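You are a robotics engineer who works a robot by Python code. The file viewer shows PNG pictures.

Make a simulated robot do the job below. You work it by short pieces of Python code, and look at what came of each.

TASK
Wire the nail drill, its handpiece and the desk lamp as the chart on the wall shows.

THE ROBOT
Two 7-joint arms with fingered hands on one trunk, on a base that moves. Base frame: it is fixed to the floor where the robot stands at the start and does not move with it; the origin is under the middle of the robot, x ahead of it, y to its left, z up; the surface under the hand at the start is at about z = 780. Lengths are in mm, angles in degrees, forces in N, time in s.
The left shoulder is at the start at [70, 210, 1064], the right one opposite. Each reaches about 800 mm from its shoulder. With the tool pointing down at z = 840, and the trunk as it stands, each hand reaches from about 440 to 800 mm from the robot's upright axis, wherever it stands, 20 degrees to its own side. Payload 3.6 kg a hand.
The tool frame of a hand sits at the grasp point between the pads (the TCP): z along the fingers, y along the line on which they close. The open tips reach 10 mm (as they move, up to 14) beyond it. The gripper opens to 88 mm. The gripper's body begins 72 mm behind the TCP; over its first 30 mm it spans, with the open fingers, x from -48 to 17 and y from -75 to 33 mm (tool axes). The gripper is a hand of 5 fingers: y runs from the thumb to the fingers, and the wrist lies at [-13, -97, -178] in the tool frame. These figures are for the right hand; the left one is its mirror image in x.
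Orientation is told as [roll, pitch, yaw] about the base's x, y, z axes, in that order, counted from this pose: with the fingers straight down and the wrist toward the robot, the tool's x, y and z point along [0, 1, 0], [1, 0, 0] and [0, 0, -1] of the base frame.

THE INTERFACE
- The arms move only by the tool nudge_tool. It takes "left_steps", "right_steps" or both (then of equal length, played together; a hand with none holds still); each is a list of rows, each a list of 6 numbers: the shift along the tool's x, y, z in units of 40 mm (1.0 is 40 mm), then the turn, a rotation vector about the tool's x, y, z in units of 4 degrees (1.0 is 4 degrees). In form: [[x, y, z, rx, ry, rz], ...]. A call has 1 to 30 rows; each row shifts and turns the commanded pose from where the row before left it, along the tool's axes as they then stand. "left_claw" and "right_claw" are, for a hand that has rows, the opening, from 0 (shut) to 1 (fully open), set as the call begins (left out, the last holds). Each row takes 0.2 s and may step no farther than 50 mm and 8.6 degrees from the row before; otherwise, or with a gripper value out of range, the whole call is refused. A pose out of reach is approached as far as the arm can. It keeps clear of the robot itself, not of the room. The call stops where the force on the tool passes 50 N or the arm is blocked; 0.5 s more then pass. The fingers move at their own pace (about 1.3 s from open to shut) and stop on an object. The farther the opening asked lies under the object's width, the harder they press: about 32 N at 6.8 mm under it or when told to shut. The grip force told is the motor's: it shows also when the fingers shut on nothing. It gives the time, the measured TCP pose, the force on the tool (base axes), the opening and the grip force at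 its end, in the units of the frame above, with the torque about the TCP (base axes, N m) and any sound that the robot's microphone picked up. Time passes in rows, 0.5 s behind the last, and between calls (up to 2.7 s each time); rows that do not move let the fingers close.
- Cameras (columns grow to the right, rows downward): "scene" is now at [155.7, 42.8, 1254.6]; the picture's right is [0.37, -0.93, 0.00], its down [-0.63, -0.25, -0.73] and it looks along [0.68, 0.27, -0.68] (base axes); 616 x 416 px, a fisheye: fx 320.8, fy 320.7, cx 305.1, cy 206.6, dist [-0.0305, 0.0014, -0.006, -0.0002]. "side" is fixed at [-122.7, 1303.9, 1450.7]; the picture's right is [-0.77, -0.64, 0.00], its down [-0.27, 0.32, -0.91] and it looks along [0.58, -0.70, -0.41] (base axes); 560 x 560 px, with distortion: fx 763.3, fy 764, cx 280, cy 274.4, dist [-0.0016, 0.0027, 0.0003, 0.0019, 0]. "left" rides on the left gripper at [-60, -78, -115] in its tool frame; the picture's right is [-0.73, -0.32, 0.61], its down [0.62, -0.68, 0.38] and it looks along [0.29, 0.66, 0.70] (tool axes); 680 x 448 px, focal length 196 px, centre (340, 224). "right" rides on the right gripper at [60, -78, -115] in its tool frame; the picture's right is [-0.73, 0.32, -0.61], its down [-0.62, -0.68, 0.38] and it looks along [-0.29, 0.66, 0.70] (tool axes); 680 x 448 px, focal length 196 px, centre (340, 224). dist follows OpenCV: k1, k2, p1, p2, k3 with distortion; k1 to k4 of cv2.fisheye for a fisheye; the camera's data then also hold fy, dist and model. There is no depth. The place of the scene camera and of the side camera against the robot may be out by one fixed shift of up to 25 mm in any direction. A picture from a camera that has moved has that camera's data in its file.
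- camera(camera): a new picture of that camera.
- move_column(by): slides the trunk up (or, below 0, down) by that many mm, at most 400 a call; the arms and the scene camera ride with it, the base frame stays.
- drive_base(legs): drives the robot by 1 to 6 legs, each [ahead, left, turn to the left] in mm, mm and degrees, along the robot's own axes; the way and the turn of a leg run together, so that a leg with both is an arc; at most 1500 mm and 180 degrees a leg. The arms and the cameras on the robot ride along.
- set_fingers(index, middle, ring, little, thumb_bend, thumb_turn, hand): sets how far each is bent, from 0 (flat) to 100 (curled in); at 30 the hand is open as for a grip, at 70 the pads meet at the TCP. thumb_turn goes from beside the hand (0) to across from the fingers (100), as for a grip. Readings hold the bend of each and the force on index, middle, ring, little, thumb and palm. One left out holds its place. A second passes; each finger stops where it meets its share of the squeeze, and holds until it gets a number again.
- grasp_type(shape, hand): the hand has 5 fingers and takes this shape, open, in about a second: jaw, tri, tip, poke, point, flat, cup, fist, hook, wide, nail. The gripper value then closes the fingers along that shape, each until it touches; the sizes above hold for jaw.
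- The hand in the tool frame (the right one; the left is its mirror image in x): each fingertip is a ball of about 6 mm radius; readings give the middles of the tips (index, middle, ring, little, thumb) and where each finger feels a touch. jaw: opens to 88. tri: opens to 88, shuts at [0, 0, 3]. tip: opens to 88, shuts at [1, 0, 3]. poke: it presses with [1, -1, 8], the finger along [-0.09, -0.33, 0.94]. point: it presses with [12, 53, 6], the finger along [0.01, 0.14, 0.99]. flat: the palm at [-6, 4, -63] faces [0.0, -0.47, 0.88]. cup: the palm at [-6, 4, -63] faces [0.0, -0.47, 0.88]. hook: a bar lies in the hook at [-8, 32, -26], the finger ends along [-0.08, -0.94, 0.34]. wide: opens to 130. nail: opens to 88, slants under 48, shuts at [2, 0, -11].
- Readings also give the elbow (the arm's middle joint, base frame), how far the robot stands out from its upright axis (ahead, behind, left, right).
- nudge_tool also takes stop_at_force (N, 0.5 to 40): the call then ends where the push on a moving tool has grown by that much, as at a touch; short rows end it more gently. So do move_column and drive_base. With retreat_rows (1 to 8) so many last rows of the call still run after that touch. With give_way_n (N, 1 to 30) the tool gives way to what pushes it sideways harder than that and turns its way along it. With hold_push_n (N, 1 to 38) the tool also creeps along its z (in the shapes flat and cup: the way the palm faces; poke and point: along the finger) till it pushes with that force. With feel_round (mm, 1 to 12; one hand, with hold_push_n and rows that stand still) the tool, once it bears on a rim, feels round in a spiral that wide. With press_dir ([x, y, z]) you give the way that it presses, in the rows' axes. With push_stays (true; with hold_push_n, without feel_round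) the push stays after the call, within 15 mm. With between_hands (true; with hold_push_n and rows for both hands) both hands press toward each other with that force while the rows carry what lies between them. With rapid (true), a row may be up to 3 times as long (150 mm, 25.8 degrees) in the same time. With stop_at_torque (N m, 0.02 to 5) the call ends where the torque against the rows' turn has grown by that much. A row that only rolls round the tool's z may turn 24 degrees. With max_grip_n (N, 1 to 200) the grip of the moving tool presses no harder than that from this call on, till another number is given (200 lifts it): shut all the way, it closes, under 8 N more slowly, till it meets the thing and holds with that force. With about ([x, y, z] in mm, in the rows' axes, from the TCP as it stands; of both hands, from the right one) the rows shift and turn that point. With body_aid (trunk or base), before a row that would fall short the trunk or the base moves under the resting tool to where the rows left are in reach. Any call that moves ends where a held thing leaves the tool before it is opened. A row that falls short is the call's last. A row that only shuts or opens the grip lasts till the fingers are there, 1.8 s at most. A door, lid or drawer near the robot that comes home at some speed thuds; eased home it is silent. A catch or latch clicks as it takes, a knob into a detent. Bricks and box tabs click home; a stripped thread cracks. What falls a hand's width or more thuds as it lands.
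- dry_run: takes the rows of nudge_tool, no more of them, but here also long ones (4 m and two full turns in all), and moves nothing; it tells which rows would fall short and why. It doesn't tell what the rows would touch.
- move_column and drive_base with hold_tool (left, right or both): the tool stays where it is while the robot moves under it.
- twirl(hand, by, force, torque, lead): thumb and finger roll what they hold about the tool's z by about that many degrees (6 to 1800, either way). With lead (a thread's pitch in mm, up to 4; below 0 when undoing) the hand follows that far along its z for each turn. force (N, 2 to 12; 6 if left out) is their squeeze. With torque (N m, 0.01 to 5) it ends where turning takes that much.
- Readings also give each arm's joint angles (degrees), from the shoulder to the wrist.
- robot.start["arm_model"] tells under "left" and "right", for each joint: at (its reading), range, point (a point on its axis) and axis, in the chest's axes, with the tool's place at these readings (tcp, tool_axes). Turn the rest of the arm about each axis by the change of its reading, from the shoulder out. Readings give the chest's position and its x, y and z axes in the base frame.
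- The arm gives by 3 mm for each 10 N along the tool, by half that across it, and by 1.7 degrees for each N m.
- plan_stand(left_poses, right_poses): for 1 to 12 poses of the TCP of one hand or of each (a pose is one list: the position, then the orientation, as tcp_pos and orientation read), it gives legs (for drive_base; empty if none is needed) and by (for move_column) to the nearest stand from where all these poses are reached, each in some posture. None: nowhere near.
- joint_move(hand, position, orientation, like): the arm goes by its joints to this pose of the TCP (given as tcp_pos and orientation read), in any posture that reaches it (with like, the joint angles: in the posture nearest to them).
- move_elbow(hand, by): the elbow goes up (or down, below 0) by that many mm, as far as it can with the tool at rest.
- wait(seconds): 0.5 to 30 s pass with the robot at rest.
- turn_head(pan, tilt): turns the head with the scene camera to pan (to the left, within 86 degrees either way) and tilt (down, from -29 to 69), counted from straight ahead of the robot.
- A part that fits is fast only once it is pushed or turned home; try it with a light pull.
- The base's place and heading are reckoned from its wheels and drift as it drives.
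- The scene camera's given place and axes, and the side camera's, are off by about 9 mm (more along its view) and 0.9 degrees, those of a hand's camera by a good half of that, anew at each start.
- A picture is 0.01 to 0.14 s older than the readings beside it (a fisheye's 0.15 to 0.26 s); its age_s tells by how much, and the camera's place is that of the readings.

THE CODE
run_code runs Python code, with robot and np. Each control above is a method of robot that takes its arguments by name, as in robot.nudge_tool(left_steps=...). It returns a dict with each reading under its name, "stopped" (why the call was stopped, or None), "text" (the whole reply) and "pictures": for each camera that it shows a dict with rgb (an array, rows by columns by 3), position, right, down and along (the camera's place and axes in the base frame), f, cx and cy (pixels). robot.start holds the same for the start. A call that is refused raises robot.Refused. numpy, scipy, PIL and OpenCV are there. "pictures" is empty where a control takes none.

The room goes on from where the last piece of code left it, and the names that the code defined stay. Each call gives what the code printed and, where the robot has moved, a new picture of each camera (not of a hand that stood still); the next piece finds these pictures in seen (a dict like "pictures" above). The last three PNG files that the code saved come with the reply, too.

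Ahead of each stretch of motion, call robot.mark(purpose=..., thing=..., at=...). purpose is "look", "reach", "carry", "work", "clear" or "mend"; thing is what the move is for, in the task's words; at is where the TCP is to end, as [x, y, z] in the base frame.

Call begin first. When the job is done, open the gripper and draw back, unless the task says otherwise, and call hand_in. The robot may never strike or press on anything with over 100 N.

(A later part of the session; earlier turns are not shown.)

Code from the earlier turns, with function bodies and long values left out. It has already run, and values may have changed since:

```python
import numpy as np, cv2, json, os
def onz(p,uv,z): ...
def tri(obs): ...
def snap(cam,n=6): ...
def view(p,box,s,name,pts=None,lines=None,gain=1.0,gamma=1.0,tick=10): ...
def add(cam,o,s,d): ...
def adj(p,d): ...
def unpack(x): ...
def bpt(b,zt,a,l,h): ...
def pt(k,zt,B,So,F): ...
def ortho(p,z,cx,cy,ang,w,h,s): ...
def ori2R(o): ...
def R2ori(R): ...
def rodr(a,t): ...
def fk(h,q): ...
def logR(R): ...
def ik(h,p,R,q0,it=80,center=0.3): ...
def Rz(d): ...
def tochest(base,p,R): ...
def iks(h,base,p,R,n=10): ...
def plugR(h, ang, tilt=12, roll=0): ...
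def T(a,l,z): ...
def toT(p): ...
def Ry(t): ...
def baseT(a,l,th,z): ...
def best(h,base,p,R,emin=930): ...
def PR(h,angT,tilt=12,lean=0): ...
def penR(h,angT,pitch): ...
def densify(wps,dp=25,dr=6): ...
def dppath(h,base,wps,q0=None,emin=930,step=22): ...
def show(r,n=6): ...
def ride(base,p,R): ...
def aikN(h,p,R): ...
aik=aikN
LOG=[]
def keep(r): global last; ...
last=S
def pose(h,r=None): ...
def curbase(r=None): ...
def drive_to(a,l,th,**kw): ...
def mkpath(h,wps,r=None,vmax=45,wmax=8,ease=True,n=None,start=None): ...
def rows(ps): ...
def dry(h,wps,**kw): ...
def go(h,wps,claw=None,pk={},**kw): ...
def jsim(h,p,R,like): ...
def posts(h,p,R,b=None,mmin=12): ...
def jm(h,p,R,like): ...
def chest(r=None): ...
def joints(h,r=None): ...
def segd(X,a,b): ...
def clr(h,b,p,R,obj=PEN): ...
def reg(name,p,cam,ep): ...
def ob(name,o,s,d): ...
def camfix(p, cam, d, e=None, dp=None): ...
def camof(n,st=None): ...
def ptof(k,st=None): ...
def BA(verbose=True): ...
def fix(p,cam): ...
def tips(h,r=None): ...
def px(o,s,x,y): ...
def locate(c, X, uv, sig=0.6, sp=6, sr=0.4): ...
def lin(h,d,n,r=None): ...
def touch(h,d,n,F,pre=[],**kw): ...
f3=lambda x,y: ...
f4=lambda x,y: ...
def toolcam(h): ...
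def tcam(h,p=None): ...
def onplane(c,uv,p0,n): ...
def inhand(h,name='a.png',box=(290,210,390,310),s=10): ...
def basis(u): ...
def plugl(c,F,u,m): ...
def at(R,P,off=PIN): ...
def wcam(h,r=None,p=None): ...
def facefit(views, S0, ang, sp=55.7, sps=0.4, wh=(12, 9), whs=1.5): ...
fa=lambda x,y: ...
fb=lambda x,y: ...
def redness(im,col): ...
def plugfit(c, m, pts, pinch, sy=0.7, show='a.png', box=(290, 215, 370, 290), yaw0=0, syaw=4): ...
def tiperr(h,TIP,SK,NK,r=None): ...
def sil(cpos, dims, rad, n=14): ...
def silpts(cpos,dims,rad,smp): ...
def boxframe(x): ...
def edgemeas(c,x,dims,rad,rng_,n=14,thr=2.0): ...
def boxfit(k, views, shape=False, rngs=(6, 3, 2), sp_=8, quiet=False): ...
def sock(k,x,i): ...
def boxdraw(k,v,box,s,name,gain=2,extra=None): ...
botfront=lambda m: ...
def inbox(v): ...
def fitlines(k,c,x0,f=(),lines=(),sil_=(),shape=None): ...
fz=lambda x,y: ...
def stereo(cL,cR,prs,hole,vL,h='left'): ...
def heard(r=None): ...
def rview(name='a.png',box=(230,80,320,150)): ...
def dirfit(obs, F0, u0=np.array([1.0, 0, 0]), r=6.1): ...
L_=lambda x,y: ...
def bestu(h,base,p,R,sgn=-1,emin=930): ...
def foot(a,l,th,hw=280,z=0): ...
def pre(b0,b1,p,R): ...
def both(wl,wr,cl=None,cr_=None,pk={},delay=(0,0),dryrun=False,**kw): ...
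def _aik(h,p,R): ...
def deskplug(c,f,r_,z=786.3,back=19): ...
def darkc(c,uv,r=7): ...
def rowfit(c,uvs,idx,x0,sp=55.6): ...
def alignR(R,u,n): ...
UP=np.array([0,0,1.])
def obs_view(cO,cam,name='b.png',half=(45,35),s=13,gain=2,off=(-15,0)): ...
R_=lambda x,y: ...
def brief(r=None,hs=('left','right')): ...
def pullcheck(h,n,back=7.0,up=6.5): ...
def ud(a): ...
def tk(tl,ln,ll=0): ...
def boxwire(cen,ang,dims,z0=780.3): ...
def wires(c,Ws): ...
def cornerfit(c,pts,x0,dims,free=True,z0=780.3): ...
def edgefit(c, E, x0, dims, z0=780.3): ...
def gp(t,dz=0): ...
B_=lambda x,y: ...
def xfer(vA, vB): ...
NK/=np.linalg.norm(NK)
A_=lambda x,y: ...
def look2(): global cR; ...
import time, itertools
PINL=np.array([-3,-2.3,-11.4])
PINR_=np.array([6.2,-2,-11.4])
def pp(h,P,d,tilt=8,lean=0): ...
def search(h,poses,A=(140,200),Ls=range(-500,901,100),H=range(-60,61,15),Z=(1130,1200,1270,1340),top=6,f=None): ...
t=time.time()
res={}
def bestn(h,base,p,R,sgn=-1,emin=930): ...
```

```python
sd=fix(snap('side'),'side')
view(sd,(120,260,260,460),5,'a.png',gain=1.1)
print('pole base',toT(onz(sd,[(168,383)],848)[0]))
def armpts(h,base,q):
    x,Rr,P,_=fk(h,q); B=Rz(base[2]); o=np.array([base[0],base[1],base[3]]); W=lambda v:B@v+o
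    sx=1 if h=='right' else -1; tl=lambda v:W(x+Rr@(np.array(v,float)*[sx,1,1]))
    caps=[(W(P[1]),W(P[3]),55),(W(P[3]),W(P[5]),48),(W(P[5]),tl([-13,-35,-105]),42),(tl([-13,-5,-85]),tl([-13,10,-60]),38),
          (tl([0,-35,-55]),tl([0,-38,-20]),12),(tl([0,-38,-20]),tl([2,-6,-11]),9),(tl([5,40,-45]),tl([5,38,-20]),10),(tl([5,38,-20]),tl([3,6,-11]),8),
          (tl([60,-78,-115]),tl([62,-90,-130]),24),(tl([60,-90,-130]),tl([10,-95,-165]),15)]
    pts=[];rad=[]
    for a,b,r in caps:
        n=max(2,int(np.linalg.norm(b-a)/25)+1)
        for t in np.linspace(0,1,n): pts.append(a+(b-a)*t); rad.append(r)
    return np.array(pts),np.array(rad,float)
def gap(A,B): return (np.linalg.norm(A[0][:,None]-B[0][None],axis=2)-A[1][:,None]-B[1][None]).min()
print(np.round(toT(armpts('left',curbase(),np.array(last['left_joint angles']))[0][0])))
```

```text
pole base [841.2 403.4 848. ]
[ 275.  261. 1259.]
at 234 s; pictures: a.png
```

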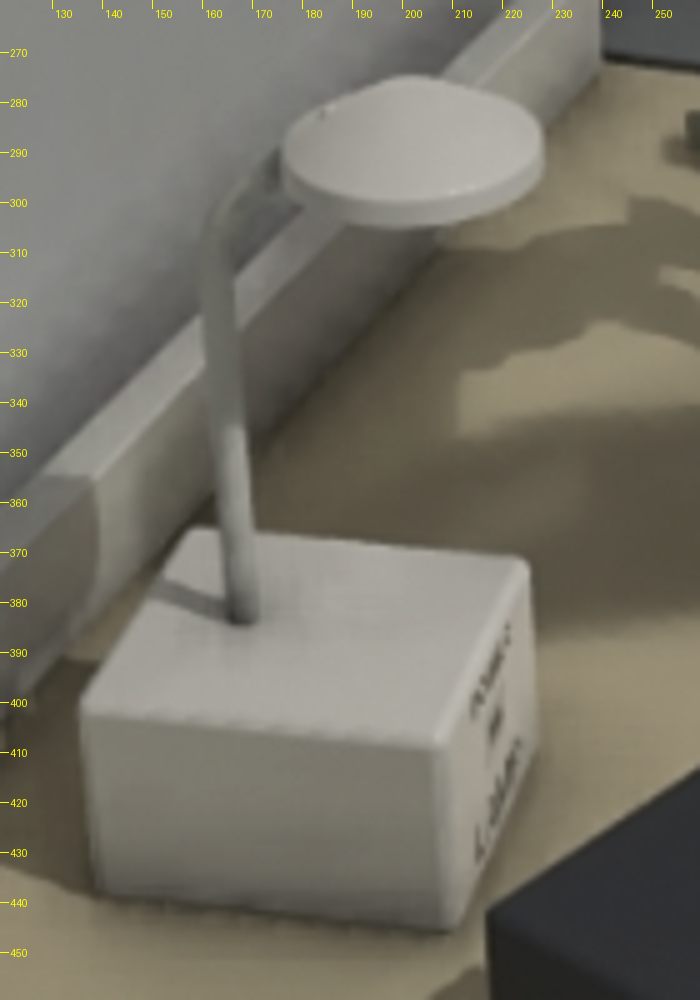

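```python
def boxd(P,c,ang,half,top):
    q=(P-T(c[0],c[1],0))@Rz(ang+21.8); q[:,2]=P[:,2]-(780+top)/2
    d=np.abs(q)-np.array([half[0],half[1],(top-780)/2]); return np.linalg.norm(np.maximum(d,0),axis=1)+np.minimum(d.max(1),0)
def cyld(P,c,r,z0,z1):
    d=np.c_[np.linalg.norm(P[:,:2]-T(c[0],c[1],0)[:2],axis=1)-r,np.abs(P[:,2]-(z0+z1)/2)-(z1-z0)/2]; return np.linalg.norm(np.maximum(d,0),axis=1)+np.minimum(d.max(1),0)
HOLD=[(714,54),24]
def envd(A,skip=()):
    P,r=A; t=np.array([toT(p) for p in P]) if len(P)<0 else (P@Rz(21.8))
    o=dict(head=cyld(P,(782,395),42,992,1015),pole=cyld(P,(843,400),6,848,1005),pen=cyld(P,HOLD[0],14,850,1000),holder=boxd(P,HOLD[0],HOLD[1],(51,51),851),
      pink=boxd(P,(553,140),-1.5,(60,85),871),knob=cyld(P,(549,140),20,870,886),pack=boxd(P,(627,468),-22,(60,85),863),lamp=boxd(P,(823.5,396),7.8,(55,49),848),
      wall=970-t[:,0],rail=np.hypot(np.maximum(940-t[:,0],0),np.maximum(t[:,2]-835,0)),desk=np.where(t[:,0]>430,t[:,2]-780,99))
    return {k:(v-r).min() for k,v in o.items() if k not in skip}
def worst(d): k=min(d,key=d.get); return k,round(d[k])
def zR(az,inc,roll):
    z=ud(az)*np.sin(np.radians(inc))-UP*np.cos(np.radians(inc)); y=ud(az)*np.cos(np.radians(inc))+UP*np.sin(np.radians(inc)); x=np.cross(y,z)
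    return np.c_[x,y,z]@rodr(np.array([0,0,1.]),np.radians(roll))
def twohand(hw,hb,W,BP,bases,azs,incs=(15,30,45),rolls=(-90,-60,-30,0,30,60,90),skipb=('lamp',)):
    out=[]
    for bs in bases:
        b=baseT(*bs); r=bestn(hw,b,*W)
        if r[0]<8: continue
        A=armpts(hw,b,r[1]); bb=None
        for P_,az,inc,ro in itertools.product(BP,azs,incs,rolls):
            R=zR(az,inc,ro); s=bestn(hb,b,P_+R[:,2]*4,R,sgn=0)
            if s[0]<8: continue
            Bq=armpts(hb,b,s[1]); g=gap(A,Bq); e=min(envd(Bq,skipb).values()); sc=min(r[0],s[0],g/2,e)-inc*.02
            if bb is None or sc>bb[0]: bb=(sc,bs,round(r[0]),round(s[0]),round(g),round(e),toT(P_).round().tolist(),az,inc,ro,r[1].round().astype(int).tolist(),s[1].round().astype(int).tolist())
        if bb: out.append(bb)
    out.sort(key=lambda x:-x[0]); return out
t=time.time()
for tilt in (10,22):
    W=pp('right',T(750,386,820),7.8,tilt)
    o=twohand('right','left',W,[T(840,432,848),T(862,432,848)],list(itertools.product((200,),(550,620,690,760),(-25,-15,-5,5),(1130,1200,1270))),(-30,-60,-90))
    print('right inserts, tilt',tilt); [print('  ',x[1:]) for x in o[:3]]
    W=pp('left',T(750,386,820),7.8,tilt)
    o=twohand('left','right',W,[T(846,366,848),T(866,368,848)],list(itertools.product((200,),(0,60,120,180),(25,15,5,-5),(1130,1200,1270))),(30,60,90))
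    print('left inserts, tilt',tilt); [print('  ',x[1:]) for x in o[:3]]
print(time.time()-t)
```

```text
right inserts, tilt 10
   ((200, 690, -25, 1130), 12, 20, 30, 22, [862.0, 432.0, 848.0], -90, 45, -30, [95, -2, -132, 63, 76, -69, 135], [45, -1, -1, 45, 74, -47, -58])
   ((200, 620, -15, 1130), 10, 14, 29, 22, [862.0, 432.0, 848.0], -90, 45, -30, [100, 2, -137, 76, 80, -71, 149], [48, -7, 6, 39, 69, -56, -64])
   ((200, 760, -25, 1130), 14, 9, 26, 5, [840.0, 432.0, 848.0], -90, 45, -30, [94, 5, -133, 62, 74, -64, 129], [51, -11, 9, 34, 65, -43, -64])
left inserts, tilt 10
   ((200, 0, 25, 1130), 10, 10, -31, 8, [846.0, 366.0, 848.0], 90, 45, 90, [92, -2, -137, 48, 86, -70, 132], [85, -7, -133, 35, 64, -16, 128])
right inserts, tilt 22
   ((200, 690, -25, 1130), 14, 20, 39, 22, [862.0, 432.0, 848.0], -90, 45, -30, [94, 4, -129, 74, 60, -67, 152], [45, -1, -1, 45, 74, -47, -58])
   ((200, 620, -25, 1130), 13, 34, 39, 23, [862.0, 432.0, 848.0], -90, 45, -30, [95, -7, -132, 72, 67, -68, 157], [42, 22, -31, 59, 106, -36, -53])
   ((200, 620, -25, 1200), 13, 15, 38, 22, [862.0, 432.0, 848.0], -90, 45, -30, [82, -7, -129, 61, 56, -68, 156], [41, -1, 19, 40, 70, -58, -74])
left inserts, tilt 22
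   ((200, 60, 25, 1200), 13, 10, 2, -5, [846.0, 366.0, 848.0], 60, 45, 0, [81, -4, -132, 52, 65, -68, 155], [55, 7, -76, 35, -140, -16, -160])
   ((200, 60, 25, 1130), 10, 12, 2, -7, [846.0, 366.0, 848.0], 60, 30, -30, [93, -1, -133, 64, 72, -71, 157], [85, 6, -132, 37, -148, -27, -118])
   ((200, 0, 25, 1130), 14, 8, -20, -9, [846.0, 366.0, 848.0], 90, 45, 60, [93, 5, -133, 62, 70, -67, 152], [82, -5, -138, 33, -57, -11, -133])
11.390024185180664
at 234 s; pictures: none, as the robot has not moved
```

```python
seenb=[]
for r in LOG:
    if 'robot x, y, heading' in r:
        x,y,hd=r['robot x, y, heading']; b=(*np.round(toT(np.array([x,y,0]))[:2],-1),round(hd-21.8))
        if not seenb or b!=seenb[-1][0]: seenb.append((b,r['time'],r['stands out']))
for s in seenb: print(s)
so=np.array([r['stands out'] for r in LOG if 'stands out' in r]); print(so.min(0))
view(sd,(0,300,560,560),2,'a.png',gain=1.3,gamma=.8,tick=40)
s0=robot.start['pictures']
view(s0['side'],(0,0,560,560),1.6,'b.png',gain=1.3,gamma=.8,tick=40)
view(s0['scene'],(0,0,616,416),1.8,'c.png',gain=1.3,gamma=.8,tick=40)
```

```text
((np.float64(110.0), np.float64(-10.0), -5), 1.8, [639.0, 267.0, 576.0, 322.0])
((np.float64(80.0), np.float64(140.0), 3), 53.1, [738.0, 267.0, 307.0, 551.0])
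((np.float64(140.0), np.float64(-120.0), 10), 126.8, [614.0, 267.0, 500.0, 391.0])
((np.float64(170.0), np.float64(70.0), -10), 179.0, [495.0, 267.0, 578.0, 471.0])
[438. 267. 298. 269.]
at 234 s; pictures: a.png, b.png, c.png
```

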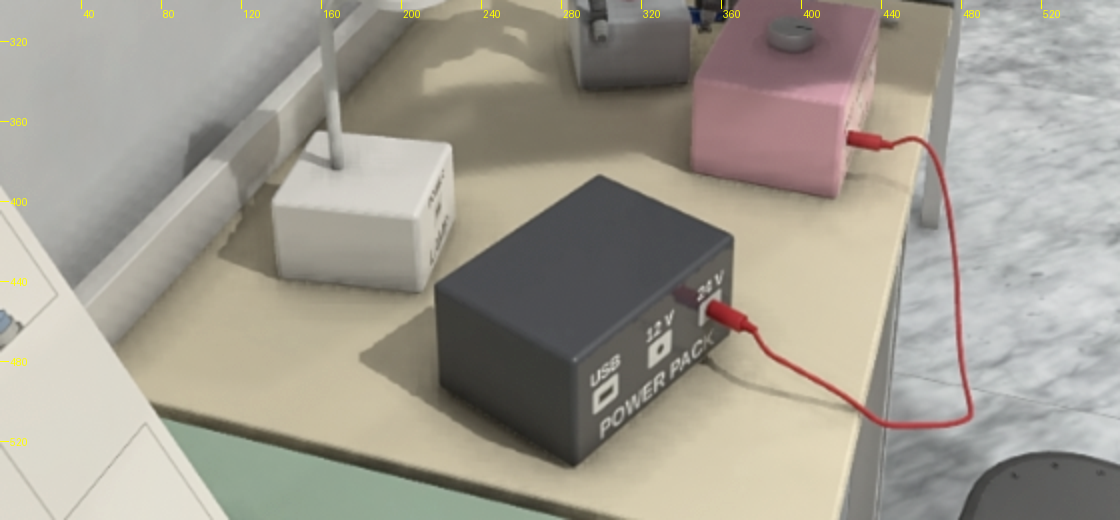

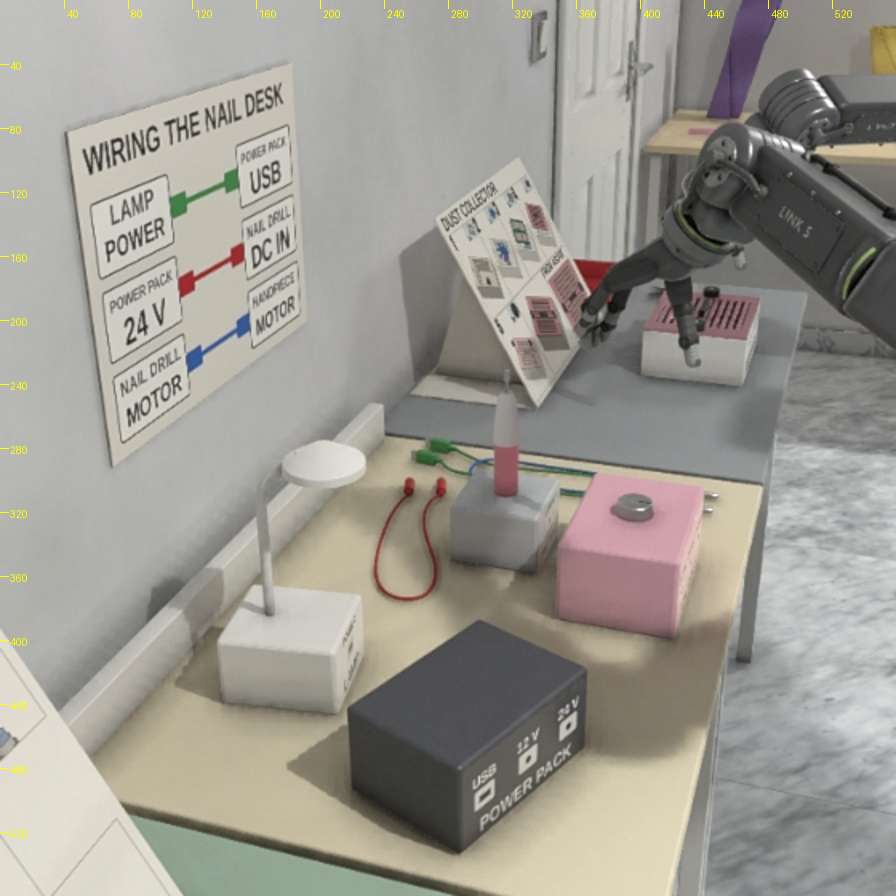

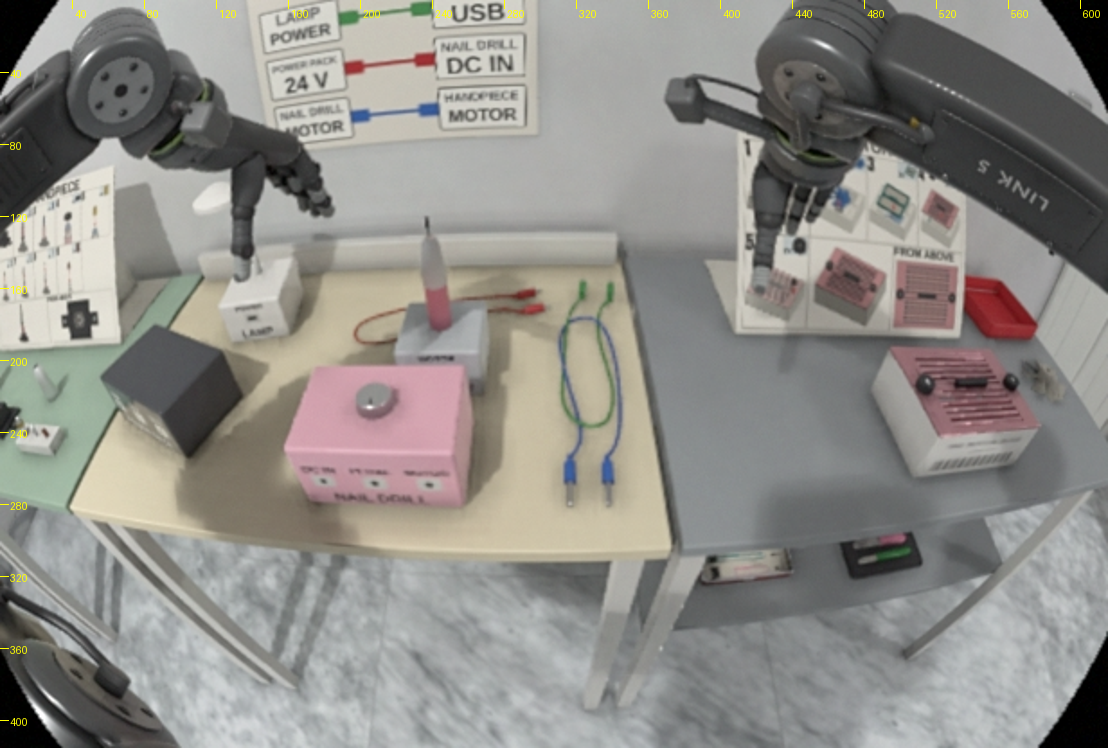

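```python
cb=curbase()
for d,tilts in((15,(10,30,45)),(30,(10,30,45)),(165,(0,-20,-35)),(184,(0,-20,-35))):
    for tl in tilts:
        o=[]
        for ln in (0,15,30):
            rr=[(round(bestn('right',(*cb[:3],z),T(856,-83,790),PR('right',d,tl,ln))[0]),z) for z in(1130,1200,1258,1340)]
            o.append((max(rr),rr[2][0]))
        print(d,tl,o)
q=bestn('right',cb,T(856,-83,790),PR('right',184,-20,0)); print(q)
s0=robot.start['pictures']; sc0=fix(s0['scene'],'scene')
print('green board bottom right',toT(onz(sc0,[(67,191)],780)[0]),'items',[toT(p).round() for p in onz(sc0,[(28,221),(35,249),(10,250),(42,283),(0,272)],780)])
for z in(150,200,250,300,350): print(z,[ (Rz(-11.9)@(p-[132.1,123.1,0]))[:2].round() for p in onz(sd,[(481,558),(490,537),(505,529),(527,525),(558,530)],z)])
```

```text
15 10 [((-99, 1340), -99), ((-99, 1340), -99), ((-99, 1340), -99)]
15 30 [((14, 1130), -99), ((18, 1130), -99), ((16, 1130), -99)]
15 45 [((16, 1130), -99), ((19, 1130), -99), ((26, 1130), -99)]
30 10 [((-99, 1340), -99), ((-99, 1340), -99), ((-99, 1340), -99)]
30 30 [((26, 1130), -99), ((23, 1130), -99), ((11, 1130), -99)]
30 45 [((25, 1130), -99), ((32, 1130), -99), ((29, 1130), -99)]
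165 0 [((-99, 1340), -99), ((-99, 1340), -99), ((-99, 1340), -99)]
165 -20 [((-99, 1340), -99), ((-99, 1340), -99), ((-99, 1340), -99)]
165 -35 [((22, 1130), -99), ((18, 1130), -99), ((6, 1130), -99)]
184 0 [((-99, 1340), -99), ((-99, 1340), -99), ((-99, 1340), -99)]
184 -20 [((-99, 1340), -99), ((-99, 1340), -99), ((-99, 1340), -99)]
184 -35 [((-8, 1130), -99), ((8, 1130), -99), ((10, 1130), -99)]
(-99, None, None)
green board bottom right [764.7  672.39 780.  ] items [array([635., 769., 780.]), array([535., 656., 780.]), array([521., 774., 780.]), array([440., 561., 780.]), array([444., 766., 780.])]
150 [array([ 238., -154.]), array([ 237., -229.]), array([ 212., -272.]), array([ 169., -309.]), array([ 101., -326.])]
200 [array([ 229., -102.]), array([ 228., -174.]), array([ 204., -215.]), array([ 163., -251.]), array([  97., -267.])]
250 [array([220., -50.]), array([ 218., -119.]), array([ 196., -158.]), array([ 156., -193.]), array([  93., -208.])]
300 [array([210.,   3.]), array([209., -64.]), array([ 187., -101.]), array([ 149., -134.]), array([  89., -149.])]
350 [array([201.,  55.]), array([200.,  -8.]), array([179., -44.]), array([143., -76.]), array([ 85., -90.])]
at 234 s; pictures: none, as the robot has not moved
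```

```python
def mm(h,bs,pose_,Z=(1080,1130,1200,1270,1340,1400)):
    r=[(round(bestn(h,baseT(*bs,z),*pose_)[0]),z) for z in Z]; return max(r)
PS={'gL25':('right',(T(856,-83,790),PR('right',12,25,0))),
'gL25l10':('right',(T(856,-83,790),PR('right',12,25,10))),
'lay170':('right',(T(580,300,790),PR('right',170,25,0))),
'lay130':('right',(T(640,290,790),PR('right',130,25,0))),
'gR':('left',pp('left',T(820,200,785),-90,10)),
'pack':('left',pp('left',T(574,548,819),-22,10)),
'bpickR':('right',pp('right',T(535,-88,786),177,8)),
'binsR':('right',pp('right',T(470,82,819),-1.5,8,35)),
'bpickL':('left',pp('left',T(535,-88,786),177,8)),
'binsL':('left',pp('left',T(470,82,819),-1.5,8,35))}
print(list(PS))
for bs in[(170,60,-10),(200,60,0),(200,60,15),(200,130,0),(200,130,15),(200,200,15),(200,-20,0),(200,-20,15),(120,20,0),(60,60,0),(60,200,0),(60,-150,15)]:
    print(bs,[mm(h,bs,p) for h,p in PS.values()])
```

```text
['gL25', 'gL25l10', 'lay170', 'lay130', 'gR', 'pack', 'bpickR', 'binsR', 'bpickL', 'binsL']
(170, 60, -10) [(-99, 1400), (13, 1080), (-99, 1400), (-99, 1400), (46, 1200), (42, 1400), (40, 1270), (19, 1080), (43, 1130), (20, 1400)]
(200, 60, 0) [(15, 1200), (18, 1200), (-99, 1400), (23, 1080), (45, 1200), (41, 1400), (50, 1340), (19, 1400), (33, 1080), (18, 1400)]
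(200, 60, 15) [(17, 1270), (17, 1270), (37, 1080), (42, 1080), (37, 1080), (36, 1400), (46, 1400), (19, 1400), (-99, 1400), (17, 1200)]
(200, 130, 0) [(16, 1200), (21, 1200), (30, 1080), (36, 1080), (41, 1200), (34, 1400), (43, 1340), (18, 1400), (20, 1130), (18, 1400)]
(200, 130, 15) [(21, 1270), (20, 1270), (45, 1200), (49, 1200), (28, 1080), (34, 1400), (41, 1400), (20, 1400), (-99, 1400), (7, 1400)]
(200, 200, 15) [(23, 1270), (25, 1270), (48, 1270), (55, 1270), (-99, 1400), (29, 1400), (35, 1340), (23, 1400), (-99, 1400), (-99, 1400)]
(200, -20, 0) [(10, 1130), (16, 1200), (-99, 1400), (-99, 1400), (46, 1130), (41, 1340), (49, 1340), (15, 1400), (44, 1200), (17, 1400)]
(200, -20, 15) [(14, 1270), (14, 1270), (21, 1080), (28, 1080), (41, 1080), (39, 1340), (54, 1340), (20, 1400), (30, 1080), (15, 1200)]
(120, 20, 0) [(-99, 1400), (-99, 1400), (-99, 1400), (-99, 1400), (31, 1080), (40, 1340), (44, 1270), (21, 1130), (36, 1080), (15, 1200)]
(60, 60, 0) [(-99, 1400), (-99, 1400), (-99, 1400), (-99, 1400), (-99, 1400), (34, 1270), (35, 1200), (13, 1400), (25, 1080), (15, 1400)]
(60, 200, 0) [(-99, 1400), (-99, 1400), (20, 1080), (35, 1080), (-99, 1400), (26, 1400), (23, 1200), (18, 1400), (-99, 1400), (5, 1340)]
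(60, -150, 15) [(-99, 1400), (-99, 1400), (-99, 1400), (-99, 1400), (-99, 1400), (-4, 1080), (47, 1200), (11, 1080), (27, 1130), (33, 1400)]
at 234 s; pictures: none, as the robot has not moved
```

```python
def chk(h,base,wps,q0=None,skip=(),other=None):
    r=dppath(h,base,wps,q0=q0)
    if isinstance(r[1],tuple): print(r); return r
    n=len(r[1]); w={}
    for i,q in enumerate(r[1]):
        b=base(i/(n-1)) if callable(base) else base
        A=armpts(h,b,q); d=envd(A,skip)
        if other is not None: d['other']=gap(A,other)
        for k,v in d.items():
            if k not in w or v<w[k][0]: w[k]=(round(v),round(i/(n-1),2))
    print('margin',round(r[0]),'end q',r[1][-1].round().astype(int),{k:v for k,v in w.items() if v[0]<40}); return r
p,R=pose('right'); z=R[:,2]
W=[(p-z*22-NK*3,R),(p-z*70-NK*8,R),(T(690,-85,905),PR('right',18,22,15))]
chk('right',curbase(),[(p,R)]+W,q0=np.array(last['right_joint angles']))
dry('right',W)
```

```text
margin 9 end q [  88   20 -119   96   54  -70  163] {'pen': (3, 0.0), 'holder': (4, 0.0), 'pink': (21, 0.0), 'desk': (7, 0.0)}
8 rows: every row is in reach
right fingertips at the last pose, as now bent (base frame): [[677.0, 170.0, 914.0], [659.0, 155.0, 946.0], [646.0, 146.0, 947.0], [637.0, 141.0, 947.0], [664.0, 184.0, 919.0]]
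at 234 s; pictures: scene, side
```

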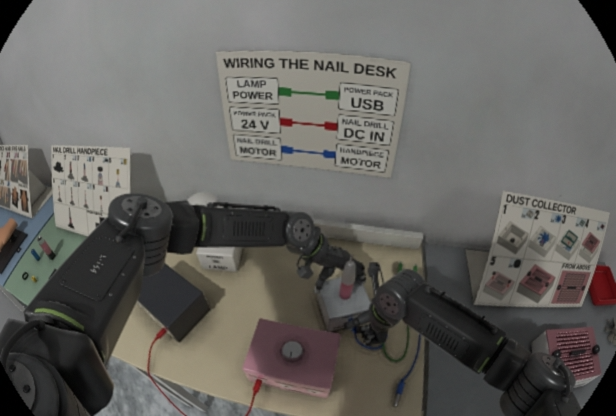

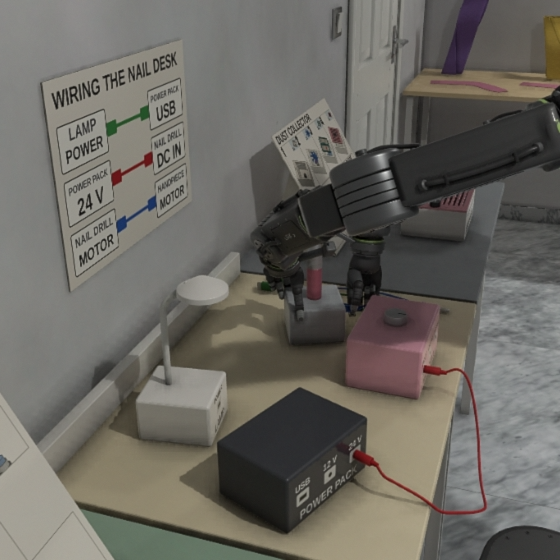

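```python
W[-1]=(T(690,-90,905),PR('right',26,22,22))
robot.mark(purpose='clear',thing='blue plug in the handpiece socket',at=W[-1][0].round().tolist())
rw=[[0]*6]+rows(mkpath('right',W,vmax=35))
r=keep(robot.nudge_tool(right_steps=rw,right_claw=0.27)); brief(r)
```

```text
t 237.3 stopped: None base [132.1, 123.1, 11.9] chest [134.1, 124.7, 1257.9]
left T [741.3  71.8 841.4] ori [-9.7, 0.3, -43.6] F [2.5, 1.9, 0.8] M [0.05, 0.08, -0.02] open 88.1 grip 29.4 
    q [70.6, 31.7, -104.4, 67.2, 117.3, -31.4, -37.4] ff [22.7, 16.4, 1.4, 0.1, 39.7, 0.0]
right T [689.8 -89.6 905.5] ori [22.1, 22.4, -42.1] F [-0.1, 0.2, 0.5] M [0.03, 0.02, 0.0] open 24.1 grip 0.2 
    q [70.5, 30.6, -94.6, 97.2, 46.6, -73.1, 140.4] ff [0.0, 0.0, 0.0, 0.1, 0.0, 0.0]
at 237 s; pictures: scene, right, side
```

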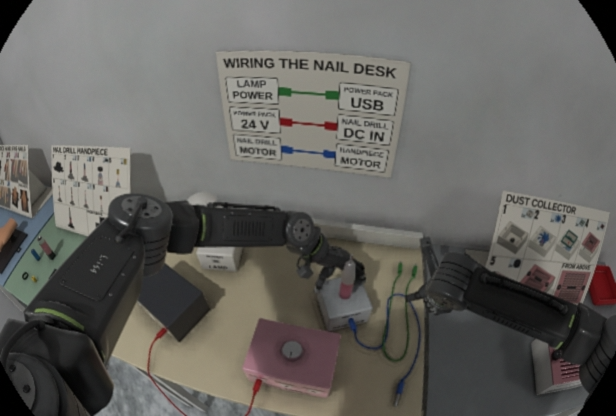

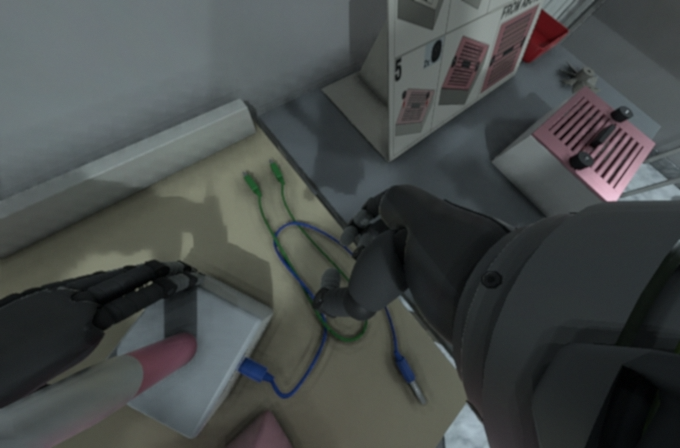

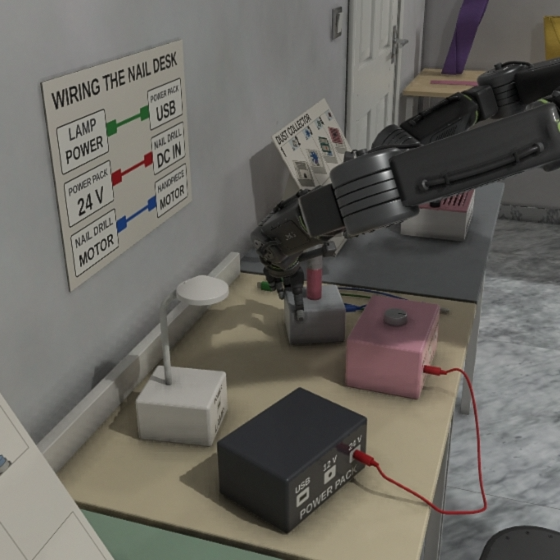

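```python
cr=wcam('right',p=snap('right')); 
view(cr,(220,140,440,420),4,'a.png',gain=1.6,gamma=.8,tick=20)
view(cr,(230,150,300,220),14,'b.png',gain=1.7,gamma=.8,tick=10)
view(cr,(100,260,320,448),5,'c.png',gain=1.5,gamma=.8,tick=20)
print(toT(cr['position']))
```

```text
[ 689.67  -66.25 1059.83]
at 237 s; pictures: a.png, b.png, c.png
```

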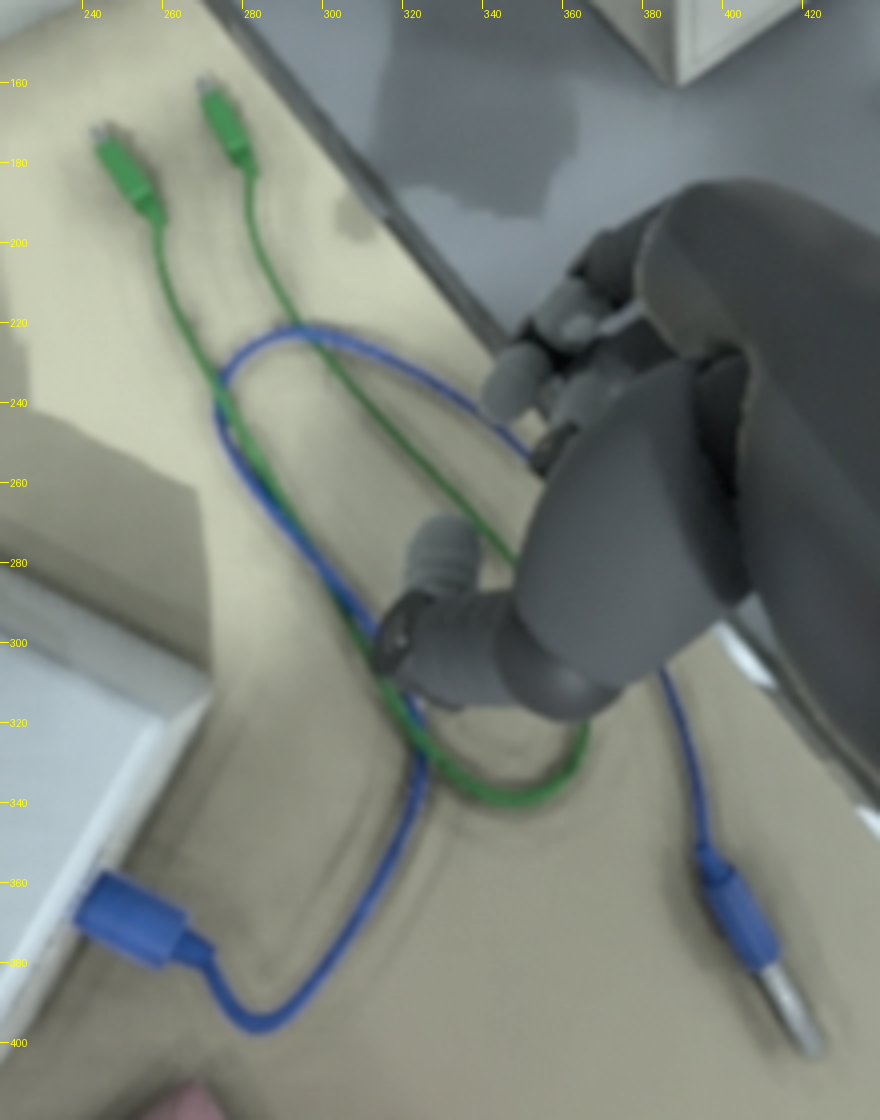

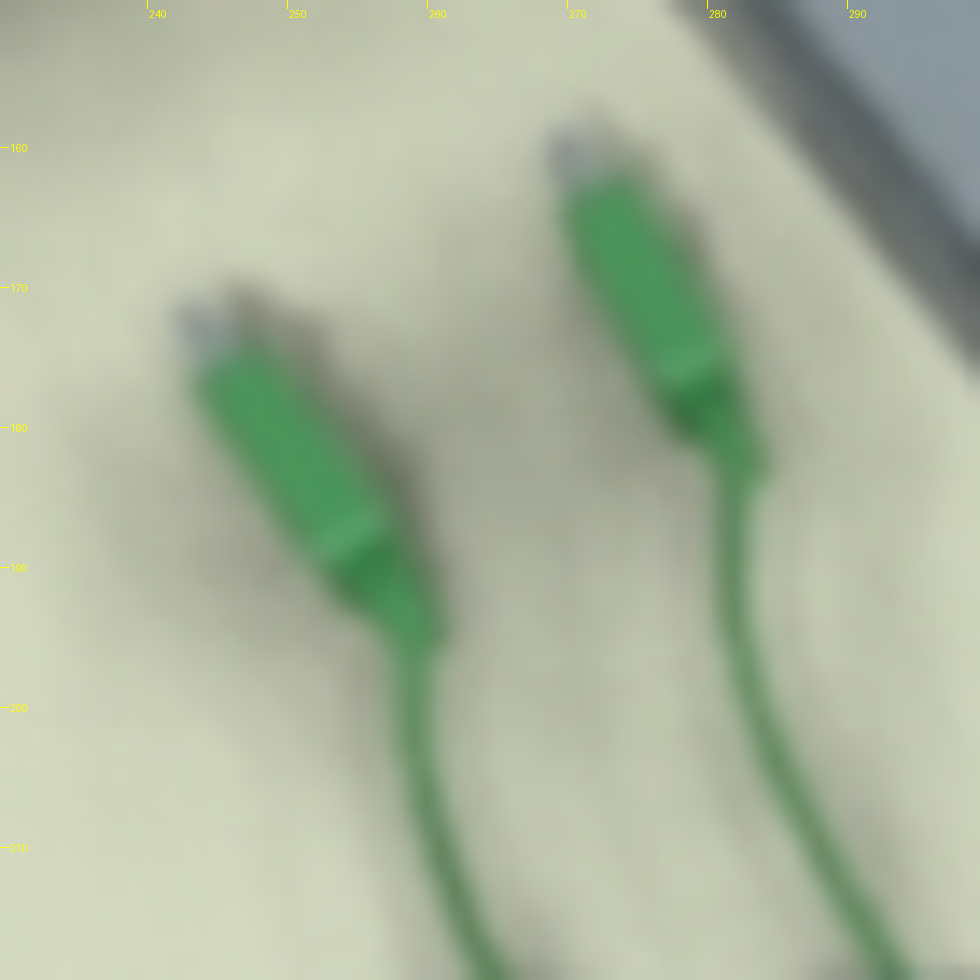

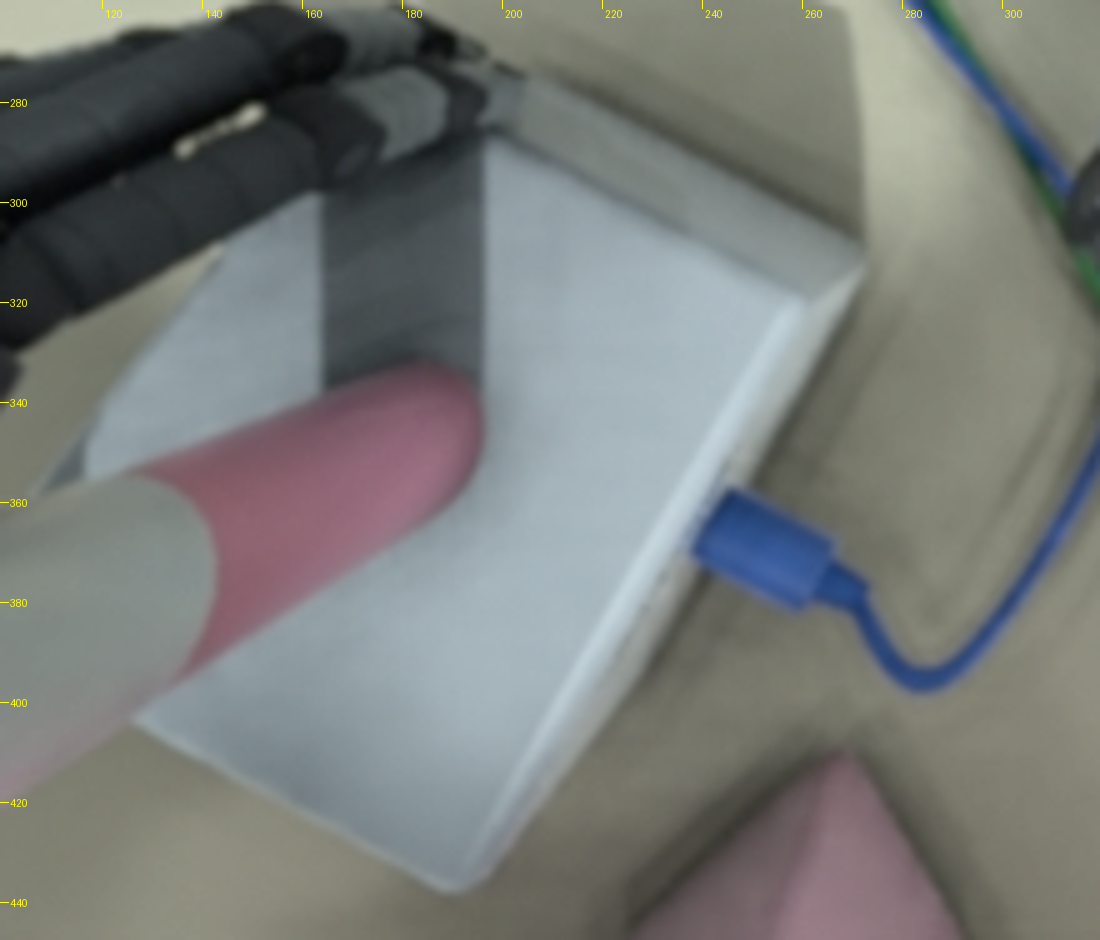

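```python
f=lambda uv,z:[toT(p).round(1)[:2].tolist() for p in onz(cr,uv,z)]
print('holder bottom FR',f([(273.5,311.5)],780),'top FR,FL',f([(260,319),(191,439)],849))
print('pink corner',f([(268,408)],780))
print('blue cord',f([(273,379)],819),f([(284,397)],800),f([(310,365),(325,330),(300,282),(275,240),(296,222),(350,254),(386,306),(396,352)],783))
print('green cord',f([(259,196),(275,240),(300,282),(325,328),(347,339),(366,320),(348,280),(296,222),(282,184)],783))
print('gL top',f([(245.7,175.2),(254.5,187.8)],796),'gR',f([(272.3,163),(279,175.5)],796))
print('blue plug',f([(398,360),(411,381),(423,402)],786.3))
print('desk edge',f([(278,150),(299,177)],780),'grey',f([(285,150),(299,167)],780))
```

```text
holder bottom FR [[693.0, -9.4]] top FR,FL [[694.8, -10.4], [656.3, 76.3]]
pink corner [[613.7, 51.7]]
blue cord [[640.8, 18.4]] [[615.7, 25.9]] [[616.0, -8.7], [633.7, -45.8], [700.8, -56.4], [767.8, -63.3], [771.8, -101.5], [686.9, -133.7], [601.7, -126.7], [553.2, -98.8]]
green cord [[836.3, -82.6], [767.8, -63.3], [700.8, -56.4], [635.5, -47.2], [607.2, -60.4], [607.2, -93.9], [661.4, -108.2], [771.8, -101.5], [833.5, -120.5]]
gL top [[867.3, -84.9], [843.5, -83.8]] gR [[863.3, -126.4], [840.6, -122.4]]
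blue plug [[546.8, -94.2], [519.5, -90.9], [494.2, -86.7]]
desk edge [[889.0, -151.0], [830.1, -149.3]] grey [[882.9, -160.2], [844.6, -159.9]]
at 237 s; pictures: none, as the robot has not moved
```

```python
p,R=pose('left'); C=T(714,54,p[2]); C2=T(714,69,p[2]); Q=Rz(-8)
Wl=[(C2+Q@(p-C),Q@R)]
print(toT(Wl[0][0]))
robot.mark(purpose='carry',thing='handpiece, back toward its place',at=Wl[0][0].round().tolist())
r=go('left',Wl,pk=dict(vmax=5,wmax=2.5),stop_at_force=22)
```

```text
[743.46  82.79 841.4 ]
t 238.8 stopped: None base [132.1, 123.0, 11.9] chest [134.1, 124.4, 1257.6]
left T [741.9  78.6 839.3] ori [-9.9, 0.2, -51.2] F [1.8, -5.3, 1.4] M [0.04, -0.01, 0.25] open 87.4 grip 30.0 
    q [68.0, 30.8, -99.0, 62.2, 120.7, -39.7, -50.0] ff [22.7, 17.8, 2.2, 0.1, 35.3, 0.0]
at 239 s; pictures: scene, left, side
```

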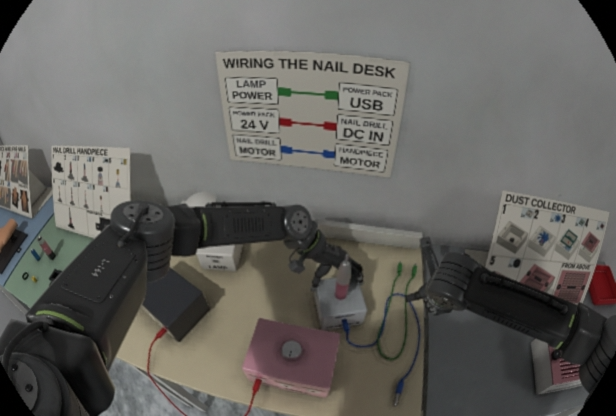

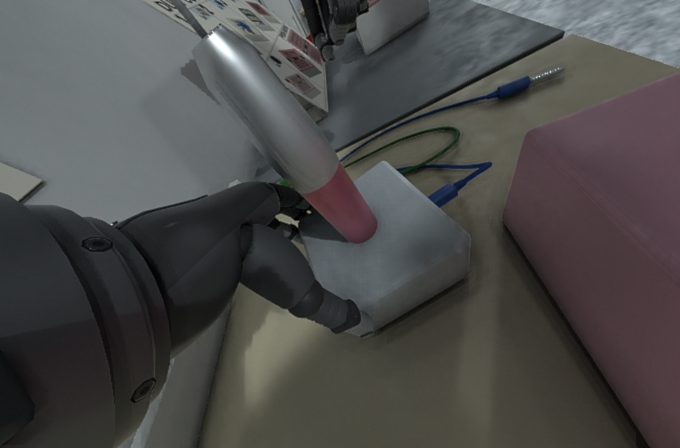

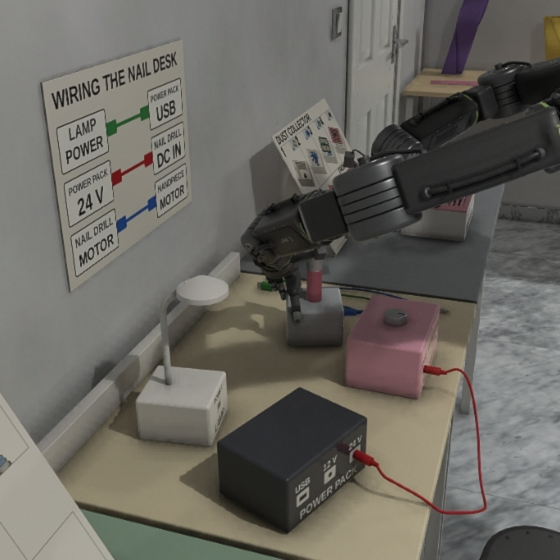

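```python
HOLD=[(712.5,65),16.3]
b0=curbase(); b1=baseT(200,120,10,b0[3])
park=(T(560,520,1050),PR('left',-125,10,0))
pk0=pre(b0,b1,*park); print(toT(pk0[0]))
p,R=pose('left')
Wl=[(T(752,81,862),R),(T(778,95,885),R),(T(768,190,950),Rz(8)@R),pk0]
chk('left',b0,[(p,R)]+Wl,q0=np.array(last['left_joint angles']))
dry('left',Wl)
print(bestn('left',b1,*park))
# drive with right tool held
pr_,Rr_=pose('right')
chk('right',lambda t:baseT(170+30*t,60+60*t,-10+20*t,b0[3]),[(pr_,Rr_),(pr_+[0,0,0.1],Rr_)],q0=np.array(last['right_joint angles']))
for t in(0,.33,.66,1): print(bestn('right',baseT(170+30*t,60+60*t,-10+20*t,b0[3]),pr_,Rr_)[:2])
```

```text
[ 645.36  319.28 1050.  ]
margin 11 end q [  6  75  -2 110 101 -70 -24] {'pen': (5, 0.0), 'holder': (-8, 0.0)}
11 rows: every row is in reach
left fingertips at the last pose, as now bent (base frame): [[528.0, 504.0, 1055.0], [535.0, 516.0, 1048.0], [531.0, 534.0, 1045.0], [543.0, 545.0, 1061.0], [438.0, 565.0, 1050.0]]
(np.float64(11.388801852091206), array([  6.44,  74.78,  -1.85, 110.26, 101.11, -69.61, -23.73]), array([ 216.92,  635.26, 1180.63]))
margin -99 end q [  90   68 -125  121 -137   61  -23] {}
(np.float64(19.90706822419523), array([  88.21,   24.99, -118.77,   96.32,   57.12,  -59.21,  152.09]))
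(np.float64(17.512074278372708), array([  84.5 ,   40.25, -114.43,  105.68,   50.89,  -63.49,  152.64]))
(np.float64(16.84917963695979), array([  83.53,   54.43, -114.69,  113.83,   46.74,  -64.15,  153.89]))
(np.float64(16.863459823916187), array([  79.75,   69.83, -112.5 ,  120.87,   42.57,  -64.14,  153.04]))
at 239 s; pictures: scene, side
```

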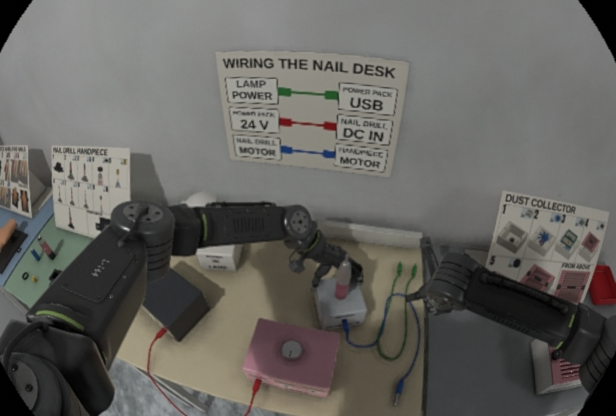

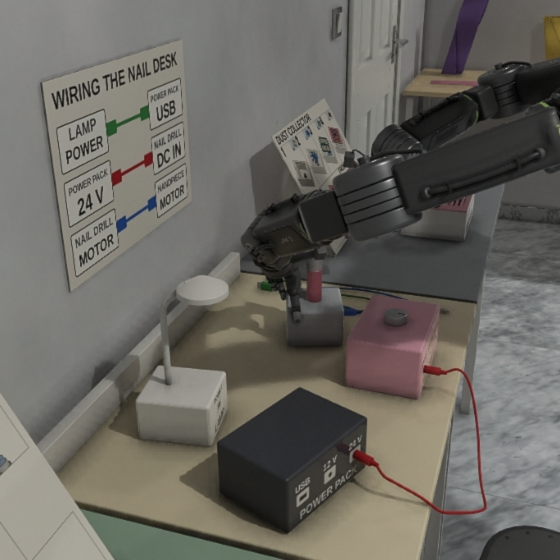

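```python
park=(T(590,520,1045),PR('left',-120,10,-25))
pk0=pre(b0,b1,*park); print(toT(pk0[0]),bestn('left',b1,*park)[:2])
Wl[-1]=pk0; Wl[-2]=(T(768,190,955),Rz(8)@R)
chk('left',b0,[(p,R)]+Wl,q0=np.array(last['left_joint angles']))
Wr=[(T(775,-90,885),PR('right',20,25,14))]
chk('right',b0,[(pr_,Rr_)]+Wr,q0=np.array(last['right_joint angles']))
for t in(0,.33,.66,1): print(bestn('right',baseT(170+30*t,60+60*t,-10+20*t,b0[3]),*Wr[0])[:2])
both(Wl,Wr,dryrun=True,delay=(2,2))
```

```text
[ 673.57  309.07 1045.  ] (np.float64(29.644313557082853), array([-12.88,  65.  ,  14.7 , 108.17, 112.04, -51.36, -42.02]))
margin 26 end q [-13  65  15 108 112 -51 -42] {'pen': (5, 0.0), 'holder': (-9, 0.0)}
margin 20 end q [  82   12 -117   71   55  -60  150] {}
(np.float64(20.443668465342483), array([  82.1 ,   11.  , -117.11,   70.18,   55.49,  -60.56,  150.13]))
(np.float64(16.300905844761076), array([  83.16,   25.24, -117.35,   82.8 ,   50.68,  -62.68,  155.7 ]))
(np.float64(14.151653609805749), array([  79.21,   40.81, -111.54,   93.26,   44.  ,  -66.85,  156.5 ]))
(np.float64(13.276314959729305), array([  76.59,   55.6 , -109.59,  102.24,   39.81,  -67.72,  158.04]))
12 every row is in reach
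left fingertips at the last pose, as now bent (base frame): [[555.0, 512.0, 1075.0], [563.0, 523.0, 1068.0], [560.0, 539.0, 1060.0], [565.0, 555.0, 1076.0], [470.0, 559.0, 1025.0]]
right fingertips at the last pose, as now bent (base frame): [[765.0, 190.0, 891.0], [739.0, 189.0, 918.0], [727.0, 179.0, 919.0], [717.0, 173.0, 920.0], [741.0, 217.0, 900.0]]
at 239 s; pictures: scene, side
```

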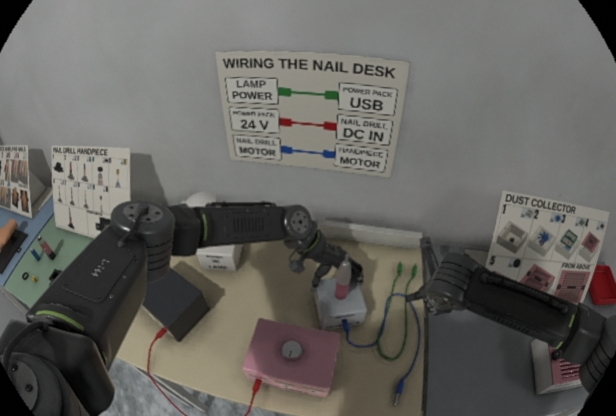

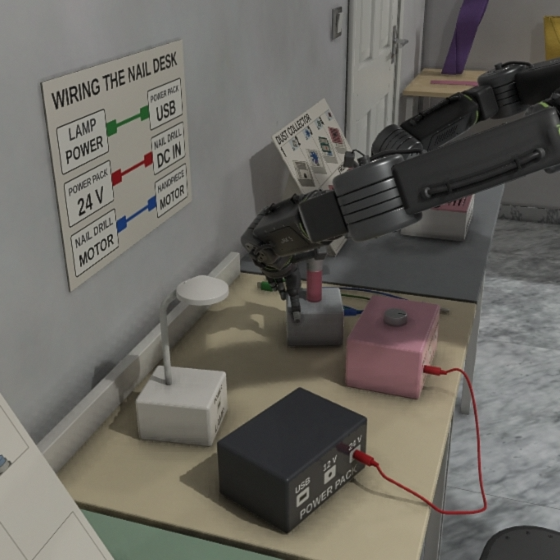

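```python
robot.mark(purpose='clear',thing='handpiece',at=Wl[-1][0].round().tolist())
r=both(Wl,Wr,cl=0.88,delay=(3,3),pk=dict(vmax=38))
```

```text
t 245.2 stopped: None base [132.1, 123.1, 11.9] chest [131.9, 126.4, 1258.3]
left T [ 675.3  312.4 1045.6] ori [-10.0, -24.9, -28.2] F [0.5, -0.1, -0.1] M [0.02, -0.03, 0.0] open 114.6 grip 0.0 
    q [70.6, 92.3, -89.0, 108.2, 150.9, -31.1, -68.7] ff [0.0, 0.1, 0.0, 0.1, 0.0, 0.0]
right T [777.1 -87.7 885.9] ori [24.7, 13.7, -48.3] F [0.7, 0.0, 0.3] M [0.0, 0.04, 0.0] open 24.1 grip 0.0 
    q [69.4, 15.2, -95.1, 70.6, 40.5, -70.7, 140.0] ff [0.0, 0.1, 0.0, 0.0, 0.1, 0.0]
at 245 s; pictures: scene, right, left, side
```

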